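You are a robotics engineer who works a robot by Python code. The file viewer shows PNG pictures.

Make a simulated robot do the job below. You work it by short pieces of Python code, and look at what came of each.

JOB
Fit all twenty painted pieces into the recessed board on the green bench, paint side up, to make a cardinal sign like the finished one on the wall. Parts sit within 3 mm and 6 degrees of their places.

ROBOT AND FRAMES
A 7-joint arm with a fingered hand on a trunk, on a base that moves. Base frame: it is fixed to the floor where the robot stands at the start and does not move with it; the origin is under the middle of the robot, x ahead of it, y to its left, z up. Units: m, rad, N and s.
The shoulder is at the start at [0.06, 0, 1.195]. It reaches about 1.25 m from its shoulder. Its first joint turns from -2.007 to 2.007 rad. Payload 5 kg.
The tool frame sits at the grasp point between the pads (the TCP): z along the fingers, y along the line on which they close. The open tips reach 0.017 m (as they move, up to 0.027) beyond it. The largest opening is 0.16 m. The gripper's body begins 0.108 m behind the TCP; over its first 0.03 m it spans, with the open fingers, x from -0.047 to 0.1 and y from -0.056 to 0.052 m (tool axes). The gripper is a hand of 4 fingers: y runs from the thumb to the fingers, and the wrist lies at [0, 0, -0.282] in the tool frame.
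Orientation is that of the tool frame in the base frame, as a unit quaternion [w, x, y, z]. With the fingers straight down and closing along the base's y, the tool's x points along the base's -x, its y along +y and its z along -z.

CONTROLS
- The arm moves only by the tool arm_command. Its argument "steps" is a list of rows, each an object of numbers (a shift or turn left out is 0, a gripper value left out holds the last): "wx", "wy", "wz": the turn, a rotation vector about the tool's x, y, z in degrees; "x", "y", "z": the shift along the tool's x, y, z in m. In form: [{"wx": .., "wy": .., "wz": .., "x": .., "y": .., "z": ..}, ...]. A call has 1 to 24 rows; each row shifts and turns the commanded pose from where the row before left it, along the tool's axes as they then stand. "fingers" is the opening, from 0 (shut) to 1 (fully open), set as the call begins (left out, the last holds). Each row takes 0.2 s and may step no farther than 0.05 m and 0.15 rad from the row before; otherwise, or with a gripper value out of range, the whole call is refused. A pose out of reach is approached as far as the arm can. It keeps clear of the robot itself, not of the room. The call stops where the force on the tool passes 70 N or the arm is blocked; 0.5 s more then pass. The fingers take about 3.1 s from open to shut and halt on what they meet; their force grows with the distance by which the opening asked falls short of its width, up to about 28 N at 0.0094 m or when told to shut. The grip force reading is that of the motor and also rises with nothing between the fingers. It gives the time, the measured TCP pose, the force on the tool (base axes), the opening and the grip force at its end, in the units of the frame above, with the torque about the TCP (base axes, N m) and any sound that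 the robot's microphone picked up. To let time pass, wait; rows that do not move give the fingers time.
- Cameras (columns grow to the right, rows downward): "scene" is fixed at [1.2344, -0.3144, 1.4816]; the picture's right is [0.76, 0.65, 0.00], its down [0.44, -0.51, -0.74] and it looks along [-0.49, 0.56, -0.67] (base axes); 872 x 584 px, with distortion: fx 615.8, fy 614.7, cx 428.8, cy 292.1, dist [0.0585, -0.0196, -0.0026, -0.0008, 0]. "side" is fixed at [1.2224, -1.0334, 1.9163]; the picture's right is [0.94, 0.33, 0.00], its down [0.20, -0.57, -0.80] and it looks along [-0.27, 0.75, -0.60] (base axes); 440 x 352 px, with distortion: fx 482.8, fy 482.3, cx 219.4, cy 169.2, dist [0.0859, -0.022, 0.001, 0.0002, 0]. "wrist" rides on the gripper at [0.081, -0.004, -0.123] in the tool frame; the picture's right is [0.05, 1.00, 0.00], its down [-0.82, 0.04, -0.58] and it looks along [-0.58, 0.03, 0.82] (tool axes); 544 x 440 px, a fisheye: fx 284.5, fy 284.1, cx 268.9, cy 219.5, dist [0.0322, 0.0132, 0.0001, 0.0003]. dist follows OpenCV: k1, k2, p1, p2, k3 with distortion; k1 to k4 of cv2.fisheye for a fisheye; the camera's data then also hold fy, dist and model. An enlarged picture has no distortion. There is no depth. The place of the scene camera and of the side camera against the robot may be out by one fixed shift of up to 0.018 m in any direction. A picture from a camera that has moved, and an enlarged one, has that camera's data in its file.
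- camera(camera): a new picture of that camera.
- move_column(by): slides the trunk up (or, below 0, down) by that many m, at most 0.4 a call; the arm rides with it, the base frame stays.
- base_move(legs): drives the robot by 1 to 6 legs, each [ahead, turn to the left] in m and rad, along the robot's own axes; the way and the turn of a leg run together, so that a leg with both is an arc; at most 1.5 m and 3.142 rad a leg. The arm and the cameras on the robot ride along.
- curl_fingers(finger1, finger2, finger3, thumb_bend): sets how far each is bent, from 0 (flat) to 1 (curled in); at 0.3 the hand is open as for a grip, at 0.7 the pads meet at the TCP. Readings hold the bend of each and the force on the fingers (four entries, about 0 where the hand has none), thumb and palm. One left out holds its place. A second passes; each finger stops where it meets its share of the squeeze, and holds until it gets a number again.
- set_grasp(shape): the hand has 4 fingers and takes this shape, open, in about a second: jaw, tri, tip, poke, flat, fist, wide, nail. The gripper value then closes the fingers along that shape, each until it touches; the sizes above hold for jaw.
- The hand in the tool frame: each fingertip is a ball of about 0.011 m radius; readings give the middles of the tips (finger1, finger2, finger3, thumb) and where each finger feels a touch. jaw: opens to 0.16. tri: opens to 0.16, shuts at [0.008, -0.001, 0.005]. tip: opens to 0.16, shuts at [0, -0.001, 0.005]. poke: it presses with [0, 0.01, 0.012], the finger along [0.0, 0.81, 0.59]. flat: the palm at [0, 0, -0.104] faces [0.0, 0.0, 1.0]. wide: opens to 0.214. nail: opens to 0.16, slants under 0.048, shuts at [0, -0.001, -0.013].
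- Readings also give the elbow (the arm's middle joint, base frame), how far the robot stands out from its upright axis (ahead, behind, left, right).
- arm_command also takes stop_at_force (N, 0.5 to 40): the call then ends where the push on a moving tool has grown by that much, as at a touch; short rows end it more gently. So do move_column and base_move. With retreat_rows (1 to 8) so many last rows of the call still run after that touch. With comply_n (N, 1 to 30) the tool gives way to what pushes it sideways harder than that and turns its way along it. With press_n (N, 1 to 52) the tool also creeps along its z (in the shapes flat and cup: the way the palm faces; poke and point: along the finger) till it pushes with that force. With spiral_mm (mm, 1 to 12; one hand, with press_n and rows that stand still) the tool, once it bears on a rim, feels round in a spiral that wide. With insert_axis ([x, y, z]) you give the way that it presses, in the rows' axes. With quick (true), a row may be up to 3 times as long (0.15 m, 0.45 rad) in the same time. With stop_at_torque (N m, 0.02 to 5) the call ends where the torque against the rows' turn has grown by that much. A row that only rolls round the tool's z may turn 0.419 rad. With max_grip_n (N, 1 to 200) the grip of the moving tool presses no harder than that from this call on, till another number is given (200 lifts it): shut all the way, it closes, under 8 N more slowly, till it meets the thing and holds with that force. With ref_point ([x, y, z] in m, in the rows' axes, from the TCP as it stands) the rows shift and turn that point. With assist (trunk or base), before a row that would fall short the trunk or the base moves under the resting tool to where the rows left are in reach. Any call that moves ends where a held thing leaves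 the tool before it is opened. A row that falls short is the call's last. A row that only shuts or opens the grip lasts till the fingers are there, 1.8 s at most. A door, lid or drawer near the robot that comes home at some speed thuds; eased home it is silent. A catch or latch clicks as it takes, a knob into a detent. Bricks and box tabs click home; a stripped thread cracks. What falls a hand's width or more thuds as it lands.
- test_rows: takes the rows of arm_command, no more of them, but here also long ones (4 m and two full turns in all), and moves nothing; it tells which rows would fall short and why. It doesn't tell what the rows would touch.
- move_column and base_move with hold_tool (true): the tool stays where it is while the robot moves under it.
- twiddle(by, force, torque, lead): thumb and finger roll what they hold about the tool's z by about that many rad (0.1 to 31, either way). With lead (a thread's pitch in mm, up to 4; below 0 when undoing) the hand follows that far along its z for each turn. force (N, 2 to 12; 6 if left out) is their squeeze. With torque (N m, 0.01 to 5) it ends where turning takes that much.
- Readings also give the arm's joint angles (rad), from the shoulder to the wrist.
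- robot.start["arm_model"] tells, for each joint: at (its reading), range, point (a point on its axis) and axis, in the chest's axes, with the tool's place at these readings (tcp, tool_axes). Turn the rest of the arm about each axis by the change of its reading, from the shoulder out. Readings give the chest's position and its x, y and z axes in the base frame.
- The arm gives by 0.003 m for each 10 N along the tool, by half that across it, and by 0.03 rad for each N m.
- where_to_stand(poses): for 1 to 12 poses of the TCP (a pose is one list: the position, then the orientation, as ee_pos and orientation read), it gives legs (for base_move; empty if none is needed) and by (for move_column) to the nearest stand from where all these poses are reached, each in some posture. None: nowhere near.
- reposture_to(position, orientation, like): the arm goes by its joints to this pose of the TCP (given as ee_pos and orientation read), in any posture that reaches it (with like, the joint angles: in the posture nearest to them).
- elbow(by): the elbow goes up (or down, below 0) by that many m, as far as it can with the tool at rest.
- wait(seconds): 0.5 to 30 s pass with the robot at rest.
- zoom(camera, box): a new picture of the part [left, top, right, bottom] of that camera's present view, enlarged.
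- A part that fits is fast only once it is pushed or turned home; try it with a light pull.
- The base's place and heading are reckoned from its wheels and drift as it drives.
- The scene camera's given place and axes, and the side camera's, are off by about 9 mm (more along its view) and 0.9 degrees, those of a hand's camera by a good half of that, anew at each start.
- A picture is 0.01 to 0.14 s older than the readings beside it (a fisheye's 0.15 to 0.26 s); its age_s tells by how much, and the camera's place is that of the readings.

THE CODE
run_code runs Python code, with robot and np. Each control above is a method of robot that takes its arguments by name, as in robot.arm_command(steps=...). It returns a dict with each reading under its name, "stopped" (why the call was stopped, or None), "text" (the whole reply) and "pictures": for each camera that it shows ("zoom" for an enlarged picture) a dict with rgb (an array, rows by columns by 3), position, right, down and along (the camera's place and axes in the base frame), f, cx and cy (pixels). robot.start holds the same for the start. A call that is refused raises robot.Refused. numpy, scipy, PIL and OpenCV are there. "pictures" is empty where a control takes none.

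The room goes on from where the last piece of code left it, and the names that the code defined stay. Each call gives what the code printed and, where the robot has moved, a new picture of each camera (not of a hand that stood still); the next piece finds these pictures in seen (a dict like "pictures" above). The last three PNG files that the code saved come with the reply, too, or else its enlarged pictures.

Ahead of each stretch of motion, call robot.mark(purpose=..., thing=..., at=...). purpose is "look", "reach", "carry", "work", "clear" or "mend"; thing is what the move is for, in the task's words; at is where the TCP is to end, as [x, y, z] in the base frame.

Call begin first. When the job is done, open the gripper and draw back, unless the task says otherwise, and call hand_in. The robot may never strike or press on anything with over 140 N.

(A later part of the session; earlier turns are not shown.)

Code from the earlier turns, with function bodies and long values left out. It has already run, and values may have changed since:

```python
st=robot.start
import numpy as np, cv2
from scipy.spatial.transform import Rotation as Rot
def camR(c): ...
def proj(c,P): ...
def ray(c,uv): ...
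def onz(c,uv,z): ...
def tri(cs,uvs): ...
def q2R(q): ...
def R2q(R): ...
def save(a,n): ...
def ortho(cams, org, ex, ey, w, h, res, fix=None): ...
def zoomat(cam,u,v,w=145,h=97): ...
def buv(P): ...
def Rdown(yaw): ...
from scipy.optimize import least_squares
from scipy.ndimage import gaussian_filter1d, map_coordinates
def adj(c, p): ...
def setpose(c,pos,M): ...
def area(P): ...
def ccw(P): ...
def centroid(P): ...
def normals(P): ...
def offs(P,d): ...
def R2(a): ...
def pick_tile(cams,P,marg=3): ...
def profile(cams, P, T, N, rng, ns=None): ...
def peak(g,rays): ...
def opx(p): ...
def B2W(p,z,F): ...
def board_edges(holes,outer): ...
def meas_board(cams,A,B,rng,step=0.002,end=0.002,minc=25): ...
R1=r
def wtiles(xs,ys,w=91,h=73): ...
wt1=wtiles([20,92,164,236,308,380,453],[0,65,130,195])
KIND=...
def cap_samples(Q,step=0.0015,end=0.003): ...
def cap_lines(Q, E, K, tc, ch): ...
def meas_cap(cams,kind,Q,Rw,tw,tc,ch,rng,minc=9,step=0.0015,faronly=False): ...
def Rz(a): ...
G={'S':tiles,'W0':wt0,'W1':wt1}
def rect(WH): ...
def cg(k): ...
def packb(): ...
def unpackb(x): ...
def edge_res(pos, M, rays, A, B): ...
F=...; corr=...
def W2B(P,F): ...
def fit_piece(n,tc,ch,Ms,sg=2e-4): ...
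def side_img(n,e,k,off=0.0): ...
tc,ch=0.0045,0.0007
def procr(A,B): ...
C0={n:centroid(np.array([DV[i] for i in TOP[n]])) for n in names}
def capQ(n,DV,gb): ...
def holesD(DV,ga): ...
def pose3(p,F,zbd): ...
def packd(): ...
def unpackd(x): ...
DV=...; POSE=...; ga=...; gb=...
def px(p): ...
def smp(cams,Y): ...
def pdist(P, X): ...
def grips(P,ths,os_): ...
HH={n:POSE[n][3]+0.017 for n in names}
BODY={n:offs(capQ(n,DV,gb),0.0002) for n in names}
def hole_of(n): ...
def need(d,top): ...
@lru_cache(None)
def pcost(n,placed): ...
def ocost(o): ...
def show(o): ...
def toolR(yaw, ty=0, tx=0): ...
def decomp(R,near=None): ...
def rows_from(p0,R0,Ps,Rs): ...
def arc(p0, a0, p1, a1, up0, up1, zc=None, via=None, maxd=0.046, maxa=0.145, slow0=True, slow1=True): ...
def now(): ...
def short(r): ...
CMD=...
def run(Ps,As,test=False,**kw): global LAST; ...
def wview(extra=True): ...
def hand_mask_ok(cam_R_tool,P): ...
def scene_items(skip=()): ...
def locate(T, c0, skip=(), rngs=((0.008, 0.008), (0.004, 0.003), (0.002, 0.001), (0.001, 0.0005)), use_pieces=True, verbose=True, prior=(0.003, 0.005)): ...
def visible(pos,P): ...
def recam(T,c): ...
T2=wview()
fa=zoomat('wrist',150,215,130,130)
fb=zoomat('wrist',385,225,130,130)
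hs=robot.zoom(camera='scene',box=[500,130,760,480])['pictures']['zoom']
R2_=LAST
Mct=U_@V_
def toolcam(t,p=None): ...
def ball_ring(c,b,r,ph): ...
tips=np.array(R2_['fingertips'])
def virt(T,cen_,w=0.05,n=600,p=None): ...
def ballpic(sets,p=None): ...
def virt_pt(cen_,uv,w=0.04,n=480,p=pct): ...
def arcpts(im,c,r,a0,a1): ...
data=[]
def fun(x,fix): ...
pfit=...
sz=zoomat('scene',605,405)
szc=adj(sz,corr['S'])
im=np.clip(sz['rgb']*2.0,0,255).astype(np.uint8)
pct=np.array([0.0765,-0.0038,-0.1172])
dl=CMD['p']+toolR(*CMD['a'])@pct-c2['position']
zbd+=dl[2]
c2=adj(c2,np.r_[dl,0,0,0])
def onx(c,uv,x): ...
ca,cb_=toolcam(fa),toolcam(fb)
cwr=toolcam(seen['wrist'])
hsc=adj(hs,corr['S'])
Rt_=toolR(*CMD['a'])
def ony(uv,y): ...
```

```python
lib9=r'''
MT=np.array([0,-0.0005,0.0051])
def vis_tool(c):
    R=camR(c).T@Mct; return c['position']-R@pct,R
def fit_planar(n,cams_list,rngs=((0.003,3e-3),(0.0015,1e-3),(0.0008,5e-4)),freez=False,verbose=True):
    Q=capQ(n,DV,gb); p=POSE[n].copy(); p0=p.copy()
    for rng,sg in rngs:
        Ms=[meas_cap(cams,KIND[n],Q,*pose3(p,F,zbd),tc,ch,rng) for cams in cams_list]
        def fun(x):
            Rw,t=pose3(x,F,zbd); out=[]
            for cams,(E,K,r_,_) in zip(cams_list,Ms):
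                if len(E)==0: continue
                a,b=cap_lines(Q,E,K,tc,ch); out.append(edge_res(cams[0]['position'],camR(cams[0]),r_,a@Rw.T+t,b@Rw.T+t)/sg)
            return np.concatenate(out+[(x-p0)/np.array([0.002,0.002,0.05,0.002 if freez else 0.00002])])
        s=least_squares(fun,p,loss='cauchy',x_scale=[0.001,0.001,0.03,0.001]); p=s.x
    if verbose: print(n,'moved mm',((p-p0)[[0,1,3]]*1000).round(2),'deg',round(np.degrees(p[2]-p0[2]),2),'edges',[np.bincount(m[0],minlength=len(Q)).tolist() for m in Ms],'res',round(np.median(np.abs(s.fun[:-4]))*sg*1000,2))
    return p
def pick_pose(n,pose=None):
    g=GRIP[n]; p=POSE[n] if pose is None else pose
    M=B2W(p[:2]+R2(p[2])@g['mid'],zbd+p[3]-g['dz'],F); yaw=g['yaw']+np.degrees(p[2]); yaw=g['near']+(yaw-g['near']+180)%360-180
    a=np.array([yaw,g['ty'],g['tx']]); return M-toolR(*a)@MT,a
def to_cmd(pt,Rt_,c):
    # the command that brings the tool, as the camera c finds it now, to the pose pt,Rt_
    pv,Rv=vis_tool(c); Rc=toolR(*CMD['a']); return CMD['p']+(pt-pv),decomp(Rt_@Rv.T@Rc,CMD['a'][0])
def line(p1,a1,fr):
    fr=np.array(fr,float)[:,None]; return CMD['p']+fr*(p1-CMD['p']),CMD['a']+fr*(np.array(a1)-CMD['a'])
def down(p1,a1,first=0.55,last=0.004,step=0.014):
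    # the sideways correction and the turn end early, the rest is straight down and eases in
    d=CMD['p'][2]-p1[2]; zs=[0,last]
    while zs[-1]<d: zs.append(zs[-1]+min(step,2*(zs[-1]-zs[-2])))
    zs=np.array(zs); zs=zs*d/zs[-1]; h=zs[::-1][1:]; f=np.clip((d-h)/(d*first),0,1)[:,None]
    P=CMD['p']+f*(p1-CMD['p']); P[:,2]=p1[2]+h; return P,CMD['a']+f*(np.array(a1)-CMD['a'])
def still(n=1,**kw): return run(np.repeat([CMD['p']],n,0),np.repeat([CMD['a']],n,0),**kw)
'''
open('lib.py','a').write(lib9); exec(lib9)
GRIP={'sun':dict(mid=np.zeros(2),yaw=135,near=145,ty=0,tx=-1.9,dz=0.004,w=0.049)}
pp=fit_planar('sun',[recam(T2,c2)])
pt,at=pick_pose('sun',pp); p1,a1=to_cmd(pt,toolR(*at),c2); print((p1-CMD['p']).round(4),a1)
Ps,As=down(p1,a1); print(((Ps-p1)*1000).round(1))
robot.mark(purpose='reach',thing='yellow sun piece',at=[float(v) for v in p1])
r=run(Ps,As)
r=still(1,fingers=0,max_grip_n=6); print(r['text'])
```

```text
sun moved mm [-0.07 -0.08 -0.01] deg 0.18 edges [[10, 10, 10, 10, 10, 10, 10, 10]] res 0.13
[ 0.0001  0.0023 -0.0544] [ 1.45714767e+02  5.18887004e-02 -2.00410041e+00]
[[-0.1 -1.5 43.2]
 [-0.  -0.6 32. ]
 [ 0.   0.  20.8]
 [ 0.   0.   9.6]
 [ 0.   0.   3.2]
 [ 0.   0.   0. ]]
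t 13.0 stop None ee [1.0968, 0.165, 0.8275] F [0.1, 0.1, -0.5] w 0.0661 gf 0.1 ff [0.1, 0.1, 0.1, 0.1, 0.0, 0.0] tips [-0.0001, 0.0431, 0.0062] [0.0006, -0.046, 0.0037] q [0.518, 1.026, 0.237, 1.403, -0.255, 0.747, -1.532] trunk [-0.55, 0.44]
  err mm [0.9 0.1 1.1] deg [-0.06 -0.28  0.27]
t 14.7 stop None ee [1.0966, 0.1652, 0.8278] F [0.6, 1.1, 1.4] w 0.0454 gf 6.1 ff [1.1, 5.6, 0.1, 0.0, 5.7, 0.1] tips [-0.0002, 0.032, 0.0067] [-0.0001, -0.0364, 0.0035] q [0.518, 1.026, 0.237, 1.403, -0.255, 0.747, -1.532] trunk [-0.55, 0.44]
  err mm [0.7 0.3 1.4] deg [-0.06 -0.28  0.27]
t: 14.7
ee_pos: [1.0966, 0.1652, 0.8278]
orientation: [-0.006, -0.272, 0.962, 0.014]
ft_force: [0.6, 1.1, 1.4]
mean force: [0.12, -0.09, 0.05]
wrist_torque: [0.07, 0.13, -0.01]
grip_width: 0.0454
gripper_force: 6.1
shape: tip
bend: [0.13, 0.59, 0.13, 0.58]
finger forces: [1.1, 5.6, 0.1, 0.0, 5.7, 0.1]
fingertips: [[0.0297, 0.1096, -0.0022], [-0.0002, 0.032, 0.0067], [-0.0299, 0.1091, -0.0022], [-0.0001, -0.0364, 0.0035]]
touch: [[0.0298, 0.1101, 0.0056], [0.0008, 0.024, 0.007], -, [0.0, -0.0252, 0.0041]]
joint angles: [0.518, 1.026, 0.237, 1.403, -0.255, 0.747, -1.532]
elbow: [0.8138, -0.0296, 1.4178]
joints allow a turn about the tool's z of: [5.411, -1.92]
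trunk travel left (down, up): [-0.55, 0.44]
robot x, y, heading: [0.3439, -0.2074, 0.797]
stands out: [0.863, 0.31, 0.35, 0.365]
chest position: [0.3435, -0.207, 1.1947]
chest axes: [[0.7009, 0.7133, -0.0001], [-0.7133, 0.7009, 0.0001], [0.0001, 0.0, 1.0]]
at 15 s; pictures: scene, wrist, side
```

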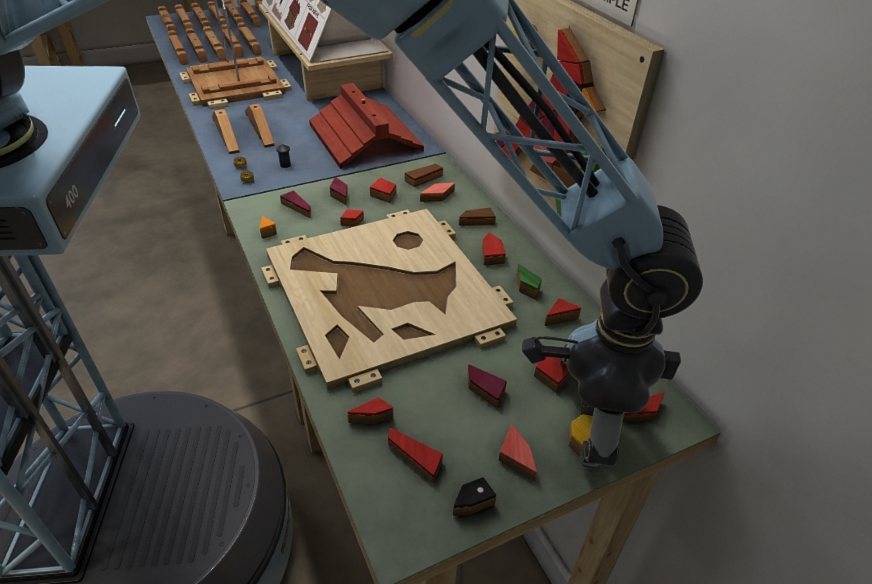

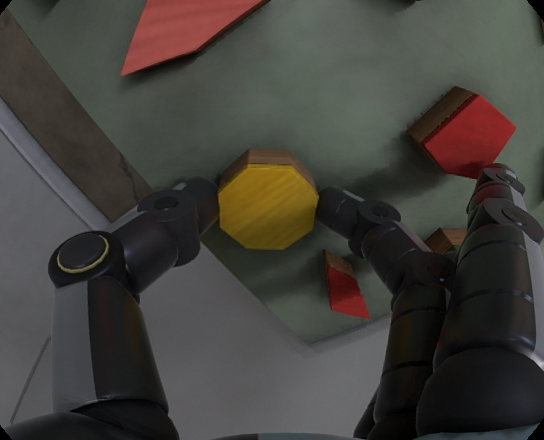

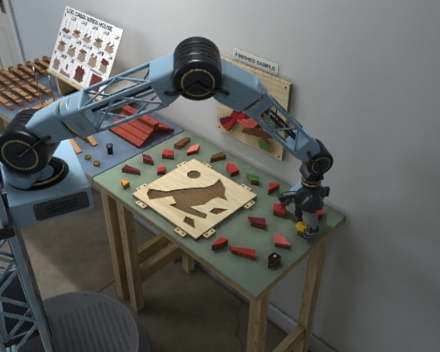

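```python
robot.mark(purpose='reach',thing='yellow sun piece',at=[float(v) for v in CMD['p']])
r=robot.curl_fingers(finger1=0,finger3=0); LAST=r; print(r['text'])
```

```text
t: 15.7
ee_pos: [1.0973, 0.1647, 0.8278]
orientation: [-0.006, -0.272, 0.962, 0.014]
ft_force: [-0.3, -0.9, -0.2]
mean force: [0.29, 0.15, 0.44]
wrist_torque: [0.0, 0.01, 0.01]
grip_width: 0.1358
gripper_force: 5.8
shape: fingers
bend: [0.11, 0.59, 0.14, 0.58]
finger forces: [0.0, 6.0, 0.0, 0.0, 6.1, 0.0]
fingertips: [[0.0299, 0.1118, -0.0038], [-0.0002, 0.032, 0.0067], [-0.0298, 0.1073, -0.0021], [-0.0001, -0.0364, 0.0035]]
touch: [-, [0.0004, 0.024, 0.006], -, [-0.0002, -0.0251, 0.0043]]
joint angles: [0.52, 1.026, 0.239, 1.401, -0.255, 0.749, -1.534]
elbow: [0.8142, -0.0338, 1.4185]
trunk travel left (down, up): [-0.55, 0.44]
robot x, y, heading: [0.3439, -0.2074, 0.797]
stands out: [0.862, 0.31, 0.35, 0.365]
chest position: [0.3435, -0.207, 1.1947]
chest axes: [[0.7009, 0.7132, -0.0001], [-0.7132, 0.7009, 0.0001], [0.0001, 0.0, 1.0]]
at 16 s; pictures: scene, wrist, side
```

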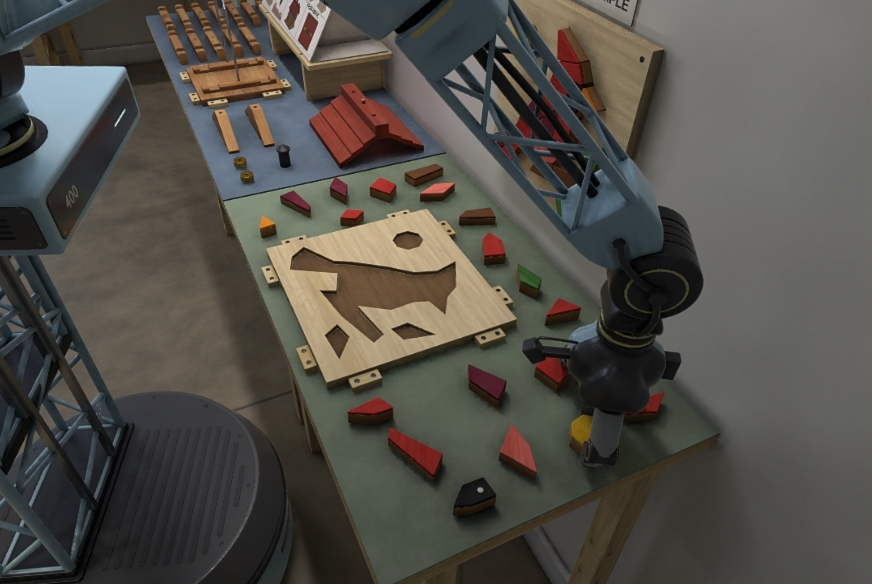

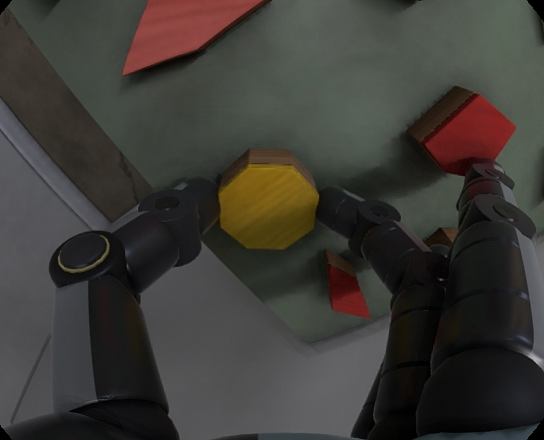

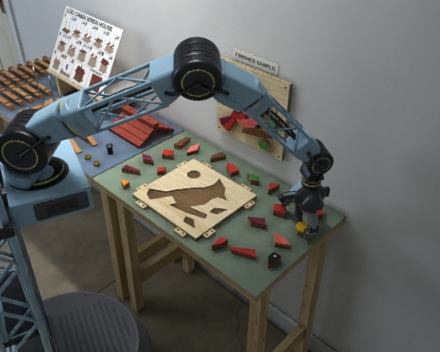

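```python
lib10=r'''
def pview(u=270,v=205,s=170):
    return robot.zoom(camera='wrist',box=[int(u-s/2),int(v-s*0.4),int(u+s/2),int(v+s*0.4)])['pictures']['zoom']
def predcam(t):
    R=toolR(*CMD['a']); return setpose(t,CMD['p']+OFF['p']+R@pct,Mct@R.T)
def fit6(n,cams_list,R0,t0,rngs=((0.002,3e-3),(0.001,1e-3),(0.0006,5e-4)),pr=(0.001,0.03),verbose=True):
    Q=capQ(n,DV,gb); x=np.zeros(6)
    def ps(x): return Rot.from_rotvec(x[3:]).as_matrix()@R0,t0+x[:3]
    prv=np.array([pr[0]]*3+[pr[1]]*3) if len(pr)==2 else np.array(pr)
    for rng,sg in rngs:
        Ms=[meas_cap(cams,KIND[n],Q,*ps(x),tc,ch,rng,step=0.001) for cams in cams_list]
        def fun(x):
            Rw,t=ps(x); out=[]
            for cams,(E,K,r_,_) in zip(cams_list,Ms):
                if len(E)==0: continue
                a,b=cap_lines(Q,E,K,tc,ch); out.append(edge_res(cams[0]['position'],camR(cams[0]),r_,a@Rw.T+t,b@Rw.T+t)/sg)
            return np.concatenate(out+[x/prv])
        s=least_squares(fun,x,loss='cauchy',x_scale=[0.001]*3+[0.03]*3); x=s.x
    if verbose: print(n,'fit6 mm',(x[:3]*1000).round(2),'deg',np.degrees(x[3:]).round(2),'edges',[np.bincount(m[0],minlength=len(Q)).tolist() for m in Ms],'res',round(np.median(np.abs(s.fun[:-6]))*sg*1000,2))
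    return ps(x)
def draw(t,items,gain=1.4,sc=1.5,board=True):
    im=cv2.resize(np.clip(t['rgb']*gain,0,255).astype(np.uint8),None,fx=sc,fy=sc,interpolation=cv2.INTER_CUBIC)
    def dots(P,col,step=0.002):
        for a,b in zip(P,np.roll(P,-1,0)):
            k=max(2,int(np.linalg.norm(b-a)/step)); X=a+np.linspace(0,1,k)[:,None]*(b-a)
            X=X[((X-t['position'])@t['along'])>0.02]
            for q in proj(t,X):
                if abs(q).max()<5000: cv2.circle(im,tuple(int(round(v)) for v in ((q+0.5)*sc-0.5)*8),8,col,-1,cv2.LINE_AA,3)
    for n,Rw,tw in items:
        Q=capQ(n,DV,gb); dots(np.c_[Q,np.full(len(Q),-ch)]@Rw.T+tw,(0,255,255)); dots(np.c_[BODY[n],np.full(len(Q),-HH[n]+0.0016)]@Rw.T+tw,(255,0,255))
    if board:
        for P in holesD(DV,ga).values(): dots(B2W(P,zbd,F),(0,0,255))
    return im
'''
open('lib.py','a').write(lib10); exec(lib10)
OFF={'p':np.zeros(3)}
T3=wview(); P3=pview()
c3,_=locate(T3,predcam(T3[0]),skip=('sun','neck'))
pv,Rv=vis_tool(c3); print('vis-cmd',((pv-CMD['p'])*1000).round(2),(decomp(Rv,CMD['a'][0])-CMD['a']).round(2))
pn=fit_planar('neck',[recam(T3,c3)])
ps=fit_planar('sun',[recam([P3],c3)])
R6,t6=fit6('sun',[recam([P3],c3)],*pose3(ps,F,zbd),pr=(0.003,0.1))
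save(draw(recam([P3],c3)[0],[('sun',R6,t6)],sc=2),'a.png')
print('in tool',Rv.T@(t6-pv))
```

```text
locate [-0.7 -0.6 -1.3 -1.7  1.1  0.8] {'belly1': (45, 0.37), 'wingR': (43, 0.14), 'wingP1': (18, 0.21)}
vis-cmd [-0.87 -0.78 -1.4 ] [ 0.04 -0.1   0.05]
neck moved mm [ 0.62 -0.53  0.53] deg 0.3 edges [[23, 12, 8, 15, 21]] res 0.37
sun moved mm [ 0.1   0.38 -0.2 ] deg 0.17 edges [[10, 10, 10, 10, 10, 10, 10, 10]] res 0.28
sun fit6 mm [-0.09 -0.07  0.3 ] deg [-0.34  0.35 -0.03] edges [[15, 15, 15, 14, 15, 15, 15, 15]] res 0.22
in tool [-0.00141452 -0.00032556 -0.00033337]
at 16 s; pictures: a.png
```

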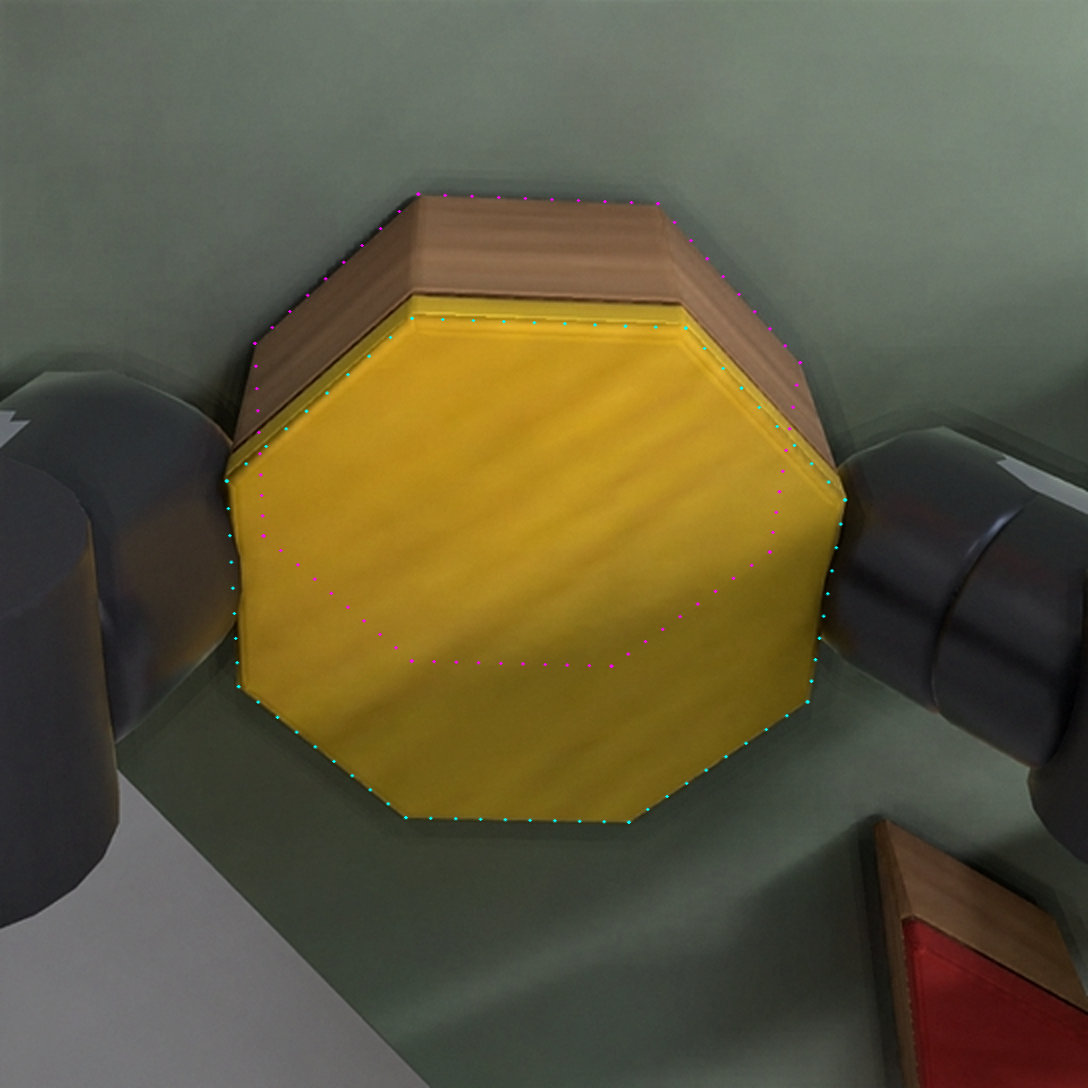

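```python
lib11=r'''
DEPTH=0.0068
def place_pose(n,h,dxy=(0,0),near=None):
    # tool pose (vision world) that holds piece n over its place, its underside h above the recess floor
    Rp=Rz(F[2]); tp=B2W(C0[n]+np.array(dxy),zbd-DEPTH+HH[n]+h,F); Rh,th=INH[n]
    R=Rp@Rh.T; return tp-R@th,R
def settle(Ps,As,k=2): return np.vstack([Ps]+[Ps[-1:]]*k),np.vstack([As]+[As[-1:]]*k)
def note_cal(c,tag):
    pv,Rv=vis_tool(c); CAL.append((tag,CMD['p'].copy(),CMD['a'].copy(),pv,Rv,np.array(LAST['ee_pos']))); OFF['p']=pv-CMD['p']
    print(tag,'vis-cmd',((pv-CMD['p'])*1000).round(2),(decomp(Rv,CMD['a'][0])-CMD['a']).round(2))
def piece_err(n,R,t):
    d=W2B(t,F)-C0[n]; M=Rz(-F[2])@R; rv=np.degrees(Rot.from_matrix(M).as_rotvec()); b=t-R[:,2]*HH[n]
    print(n,'off mm top',(d*1000).round(2),'bottom',((W2B(b,F)-C0[n])*1000).round(2),'over floor',round((b[2]-zbd+DEPTH)*1000,2),'tilt/yaw',rv.round(2))
'''
open('lib.py','a').write(lib11); exec(lib11)
pct=np.array([0.0765,-0.0038,-0.1168]); CAL=[]; INH={}
POSE['neck'][:3]=0.5*(pn[:3]+POSE['neck'][:3])
note_cal(c3,'sun grip'); pv,Rv=vis_tool(c3)
Rp,tp=fit6('sun',[recam([P3],c3)],*pose3(ps,F,zbd),pr=(0.003,0.003,0.003,0.001,0.001,0.1))
INH['sun']=(Rv.T@Rp,Rv.T@(tp-pv)); HELD=['sun']
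pt,Rt_=place_pose('sun',0.014); p1=pt-OFF['p']; a1=decomp(Rt_,135); print(p1,a1)
Ps,As=arc(CMD['p'],CMD['a'],p1,a1,0.025,0.015,zc=0.905); print(len(Ps))
robot.mark(purpose='carry',thing='yellow sun piece',at=[float(v) for v in p1-[0,0,0.014]])
r=run(*settle(Ps,As))
T4=wview(); P4=pview()
c4,_=locate(T4,predcam(T4[0])); note_cal(c4,'sun hover'); pv,Rv=vis_tool(c4)
Rp,tp=fit6('sun',[recam([P4],c4)],Rv@INH['sun'][0],pv+Rv@INH['sun'][1],pr=(0.002,0.03)); piece_err('sun',Rp,tp)
save(draw(recam([P4],c4)[0],[('sun',Rp,tp)],sc=2),'a.png')
```

```text
sun grip vis-cmd [-0.86 -0.79 -1.  ] [ 0.04 -0.1   0.05]
sun fit6 mm [-0.02  0.    0.05] deg [-0.16  0.02  0.01] edges [[15, 15, 15, 14, 15, 15, 15, 15]] res 0.24
[0.64933295 0.31523581 0.85070155] [ 1.35126081e+02  4.82382386e-02 -2.08183966e+00]
14
t 19.1 stop None ee [0.6475, 0.3138, 0.8512] F [0.5, 0.3, 0.0] w 0.1363 gf 5.7 ff [0.0, 5.8, 0.1, 0.1, 5.8, 0.1] tips [-0.0002, 0.032, 0.0067] [-0.0001, -0.0364, 0.0035] q [-0.147, 0.689, 0.131, 2.128, -0.175, 0.311, -0.731] trunk [-0.55, 0.44]
  err mm [-1.8 -1.4  0.5] deg [-0.07 -0.12 -0.03]
locate [-0.8 -0.3 -0.6 -0.9  0.8  0.2] {'rump': (17, 0.27), 'back': (41, 0.28), 'board': (394, 0.12)}
sun hover vis-cmd [-1.78 -1.14 -1.69] [ 0.01 -0.06  0.03]
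sun fit6 mm [0.09 0.17 0.03] deg [-0.08  0.25 -0.09] edges [[15, 15, 15, 14, 15, 15, 15, 15]] res 0.25
sun off mm top [-0.68 -0.49] bottom [-0.78 -0.6 ] over floor 13.34 tilt/yaw [-0.24  0.22 -0.08]
at 19 s; pictures: scene, wrist, side, a.png
```

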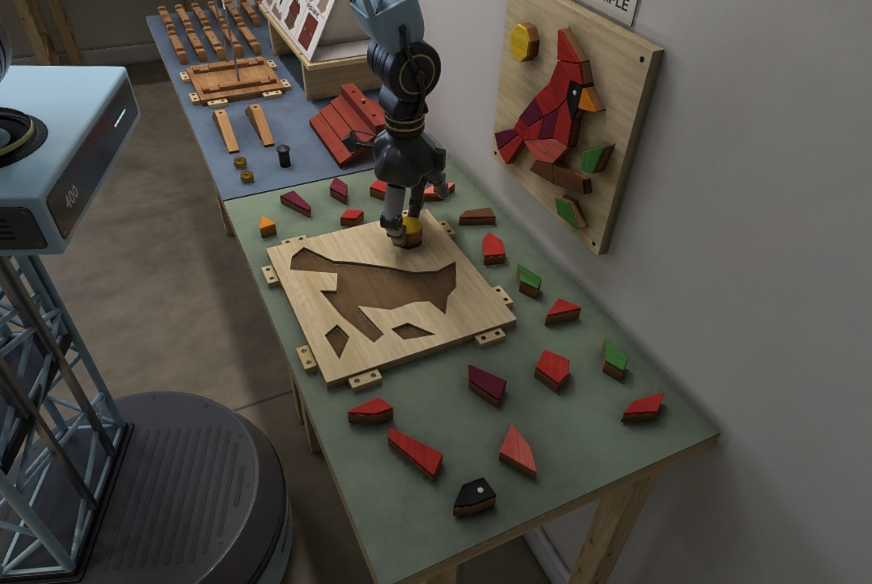

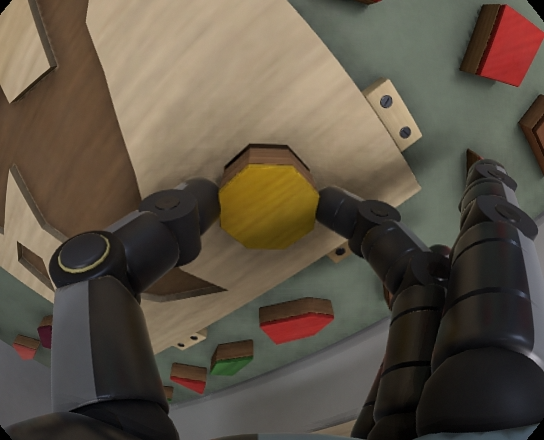

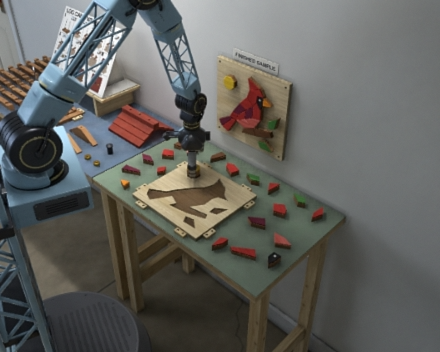

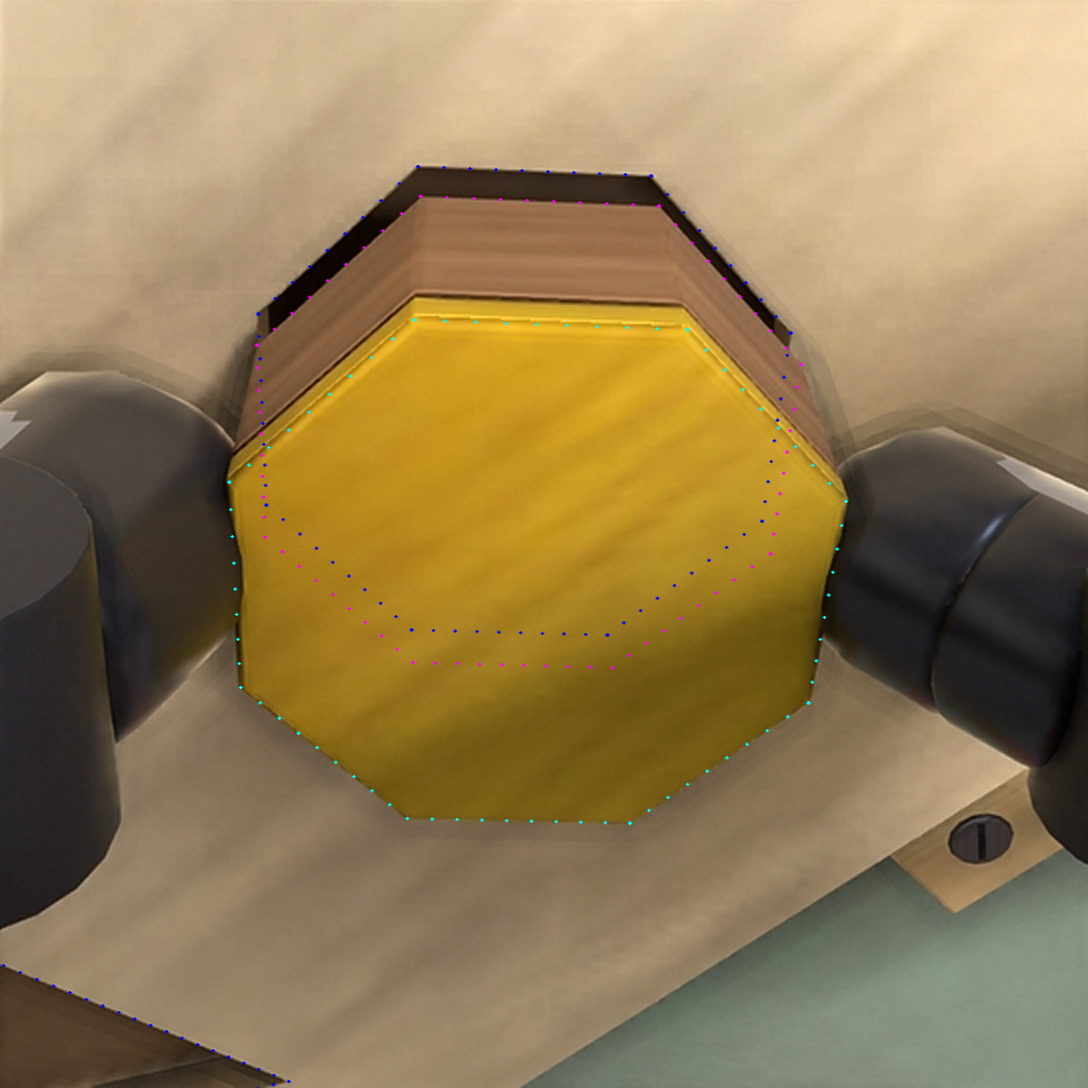

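```python
INH['sun']=(Rv.T@Rp,Rv.T@(tp-pv))
pt,Rt_=place_pose('sun',0.0003); p1,a1=to_cmd(pt,Rt_,c4); print((p1-CMD['p'])*1000,a1)
Ps,As=down(p1,a1,first=0.3,last=0.002,step=0.004); print(((Ps-p1)*1000).round(1))
r=run(*settle(Ps,As),stop_at_force=4); print(r['text'])
T5=wview(); P5=pview()
c5,_=locate(T5,predcam(T5[0])); note_cal(c5,'sun down'); pv,Rv=vis_tool(c5)
Rp,tp=fit6('sun',[recam([P5],c5)],Rv@INH['sun'][0],pv+Rv@INH['sun'][1],pr=(0.002,0.03)); piece_err('sun',Rp,tp)
save(draw(recam([P5],c5)[0],[('sun',Rp,tp)],sc=2),'a.png')
```

```text
[  0.82379598   0.16412391 -13.04460936] [135.22229766   0.37050889  -2.09677646]
[[-0.  -0.   9.3]
 [ 0.   0.   5.6]
 [ 0.   0.   1.9]
 [ 0.   0.   0. ]]
t 20.4 stop None ee [0.6494, 0.3139, 0.8372] F [0.0, -0.8, -0.3] w 0.1363 gf 6.4 ff [0.0, 5.8, 0.0, 0.0, 6.7, 0.0] tips [-0.0002, 0.032, 0.0067] [-0.0001, -0.0364, 0.0035] q [-0.159, 0.712, 0.117, 2.126, -0.182, 0.281, -0.724] trunk [-0.55, 0.44]
  err mm [-0.8 -1.5 -0.5] deg [-0.04 -0.06 -0.18]
t: 20.4
ee_pos: [0.6494, 0.3139, 0.8372]
orientation: [-0.001, -0.183, 0.983, 0.02]
ft_force: [0.0, -0.8, -0.3]
mean force: [-0.06, -1.13, -0.3]
wrist_torque: [-0.05, 0.0, 0.02]
grip_width: 0.1363
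gripper_force: 6.4
shape: fingers
bend: [0.11, 0.6, 0.15, 0.59]
finger forces: [0.0, 5.8, 0.0, 0.0, 6.7, 0.0]
fingertips: [[0.0299, 0.1118, -0.0038], [-0.0002, 0.032, 0.0067], [-0.0298, 0.1073, -0.0021], [-0.0001, -0.0364, 0.0035]]
touch: [-, [0.0006, 0.0244, 0.0061], -, [0.0003, -0.0251, 0.0038]]
joint angles: [-0.159, 0.712, 0.117, 2.126, -0.182, 0.281, -0.724]
elbow: [0.5881, 0.1308, 1.5417]
joints allow a turn about the tool's z of: [4.887, -3.142]
trunk travel left (down, up): [-0.55, 0.44]
robot x, y, heading: [0.3439, -0.2074, 0.797]
stands out: [0.675, 0.31, 0.35, 0.35]
chest position: [0.3434, -0.2069, 1.1947]
chest axes: [[0.7009, 0.7132, -0.0001], [-0.7132, 0.7009, -0.0001], [0.0, 0.0001, 1.0]]
locate [ 0.1  0.4  0.8  2.9 -0.4 -0.6] {'belly2': (8, 0.09), 'back': (29, 0.43), 'rump': (19, 0.52), 'board': (317, 0.12)}
sun down vis-cmd [-1.63 -0.47 -0.72] [-0.03  0.08 -0.15]
sun fit6 mm [ 0.05 -0.31  0.12] deg [0.16 0.13 0.01] edges [[15, 15, 15, 14, 15, 15, 15, 15]] res 0.25
sun off mm top [0.04 0.4 ] bottom [-0.06  0.55] over floor 1.4 tilt/yaw [ 0.32  0.21 -0.04]
at 20 s; pictures: scene, wrist, side, a.png
```

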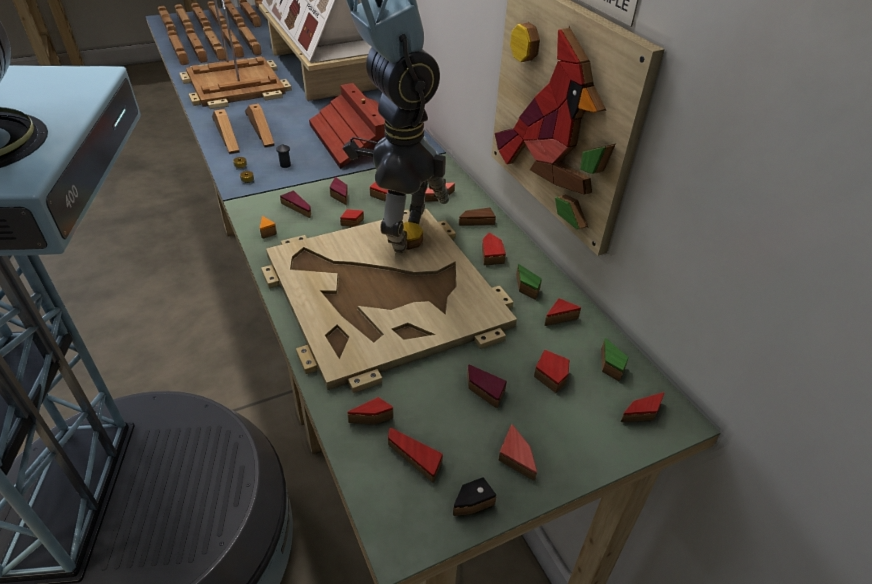

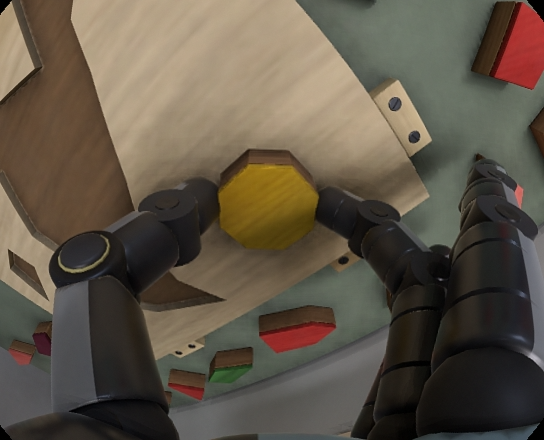

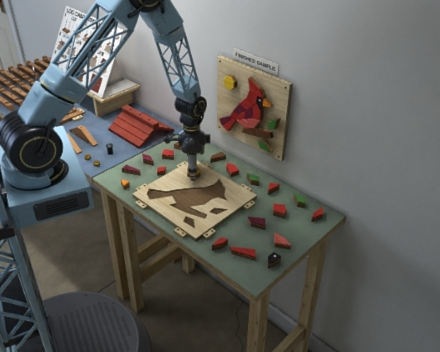

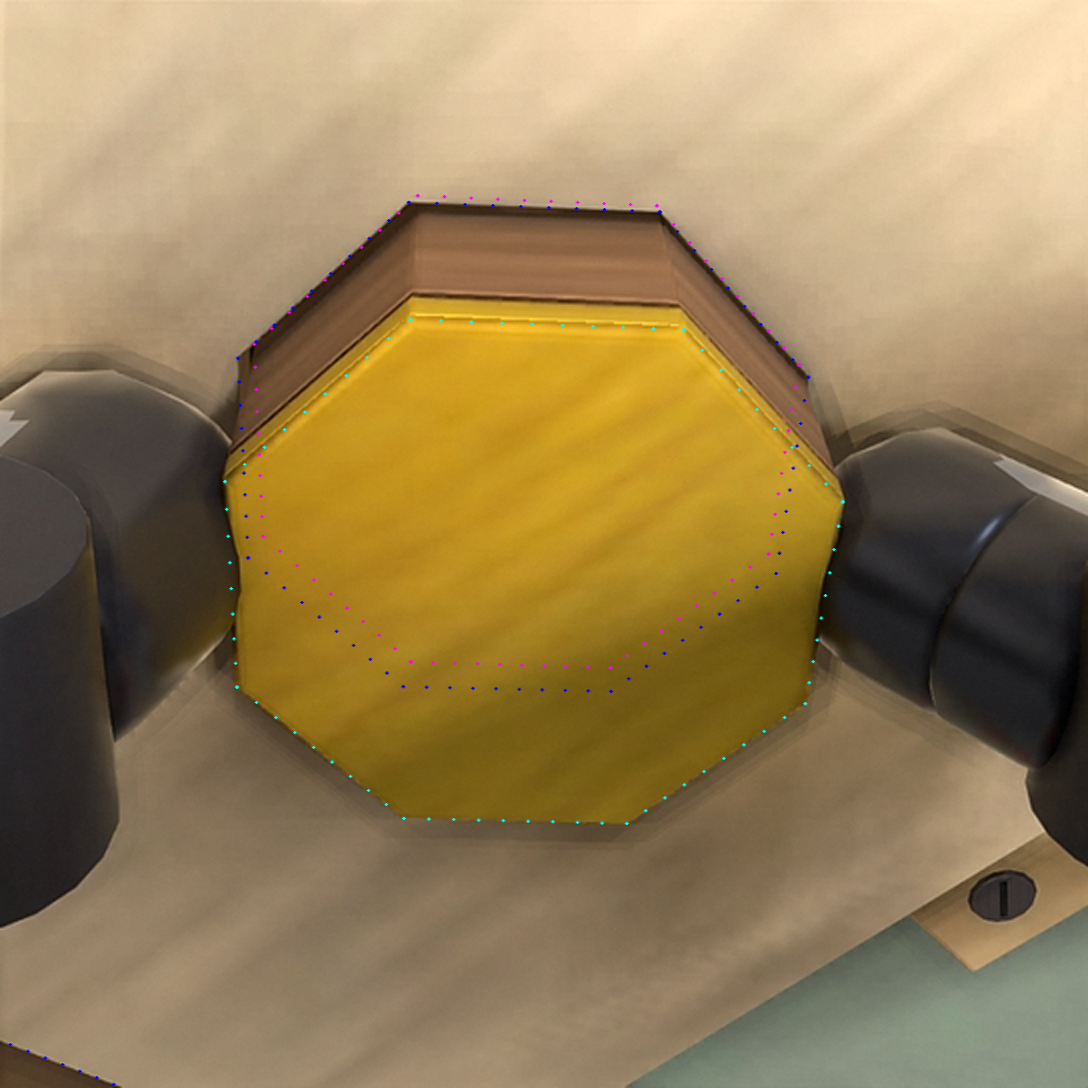

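```python
robot.mark(purpose='clear',thing='yellow sun piece',at=[float(v) for v in CMD['p']])
r=still(1,fingers=0.057/0.16); print(r['text'])
HELD=[]
POSE['sun']=np.r_[C0['sun'],0,HH['sun']-DEPTH]; PLACED=['sun']
sz=adj(zoomat('scene',410,235),corr['S']); save(draw(sz,[('sun',*pose3(POSE['sun'],F,zbd))],sc=1.5),'a.png')
```

```text
t 21.9 stop None ee [0.6493, 0.3141, 0.8373] F [-0.1, -0.9, 0.3] w 0.0564 gf 0.0 ff [0.0, 0.0, 0.1, 0.0, 0.0, 0.0] tips [-0.0005, 0.0388, 0.0057] [0.0001, -0.0415, 0.0042] q [-0.159, 0.712, 0.119, 2.126, -0.182, 0.281, -0.724] trunk [-0.55, 0.44]
  err mm [-0.9 -1.3 -0.4] deg [-0.04 -0.06 -0.18]
t: 21.9
ee_pos: [0.6493, 0.3141, 0.8373]
orientation: [-0.001, -0.183, 0.983, 0.02]
ft_force: [-0.1, -0.9, 0.3]
mean force: [0.04, -0.21, -0.04]
wrist_torque: [-0.03, -0.03, 0.02]
grip_width: 0.0564
gripper_force: 0.0
shape: tip
bend: [0.02, 0.56, 0.05, 0.56]
finger forces: [0.0, 0.0, 0.1, 0.0, 0.0, 0.0]
fingertips: [[0.0302, 0.1228, -0.013], [-0.0005, 0.0388, 0.0057], [-0.0294, 0.1188, -0.0107], [0.0001, -0.0415, 0.0042]]
joint angles: [-0.159, 0.712, 0.119, 2.126, -0.182, 0.281, -0.724]
elbow: [0.5881, 0.1308, 1.5417]
joints allow a turn about the tool's z of: [4.887, -3.142]
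trunk travel left (down, up): [-0.55, 0.44]
robot x, y, heading: [0.3439, -0.2074, 0.797]
stands out: [0.679, 0.31, 0.35, 0.35]
chest position: [0.3433, -0.2069, 1.1947]
chest axes: [[0.7009, 0.7133, -0.0001], [-0.7133, 0.7009, -0.0001], [0.0, 0.0002, 1.0]]
at 22 s; pictures: scene, wrist, side, a.png
```

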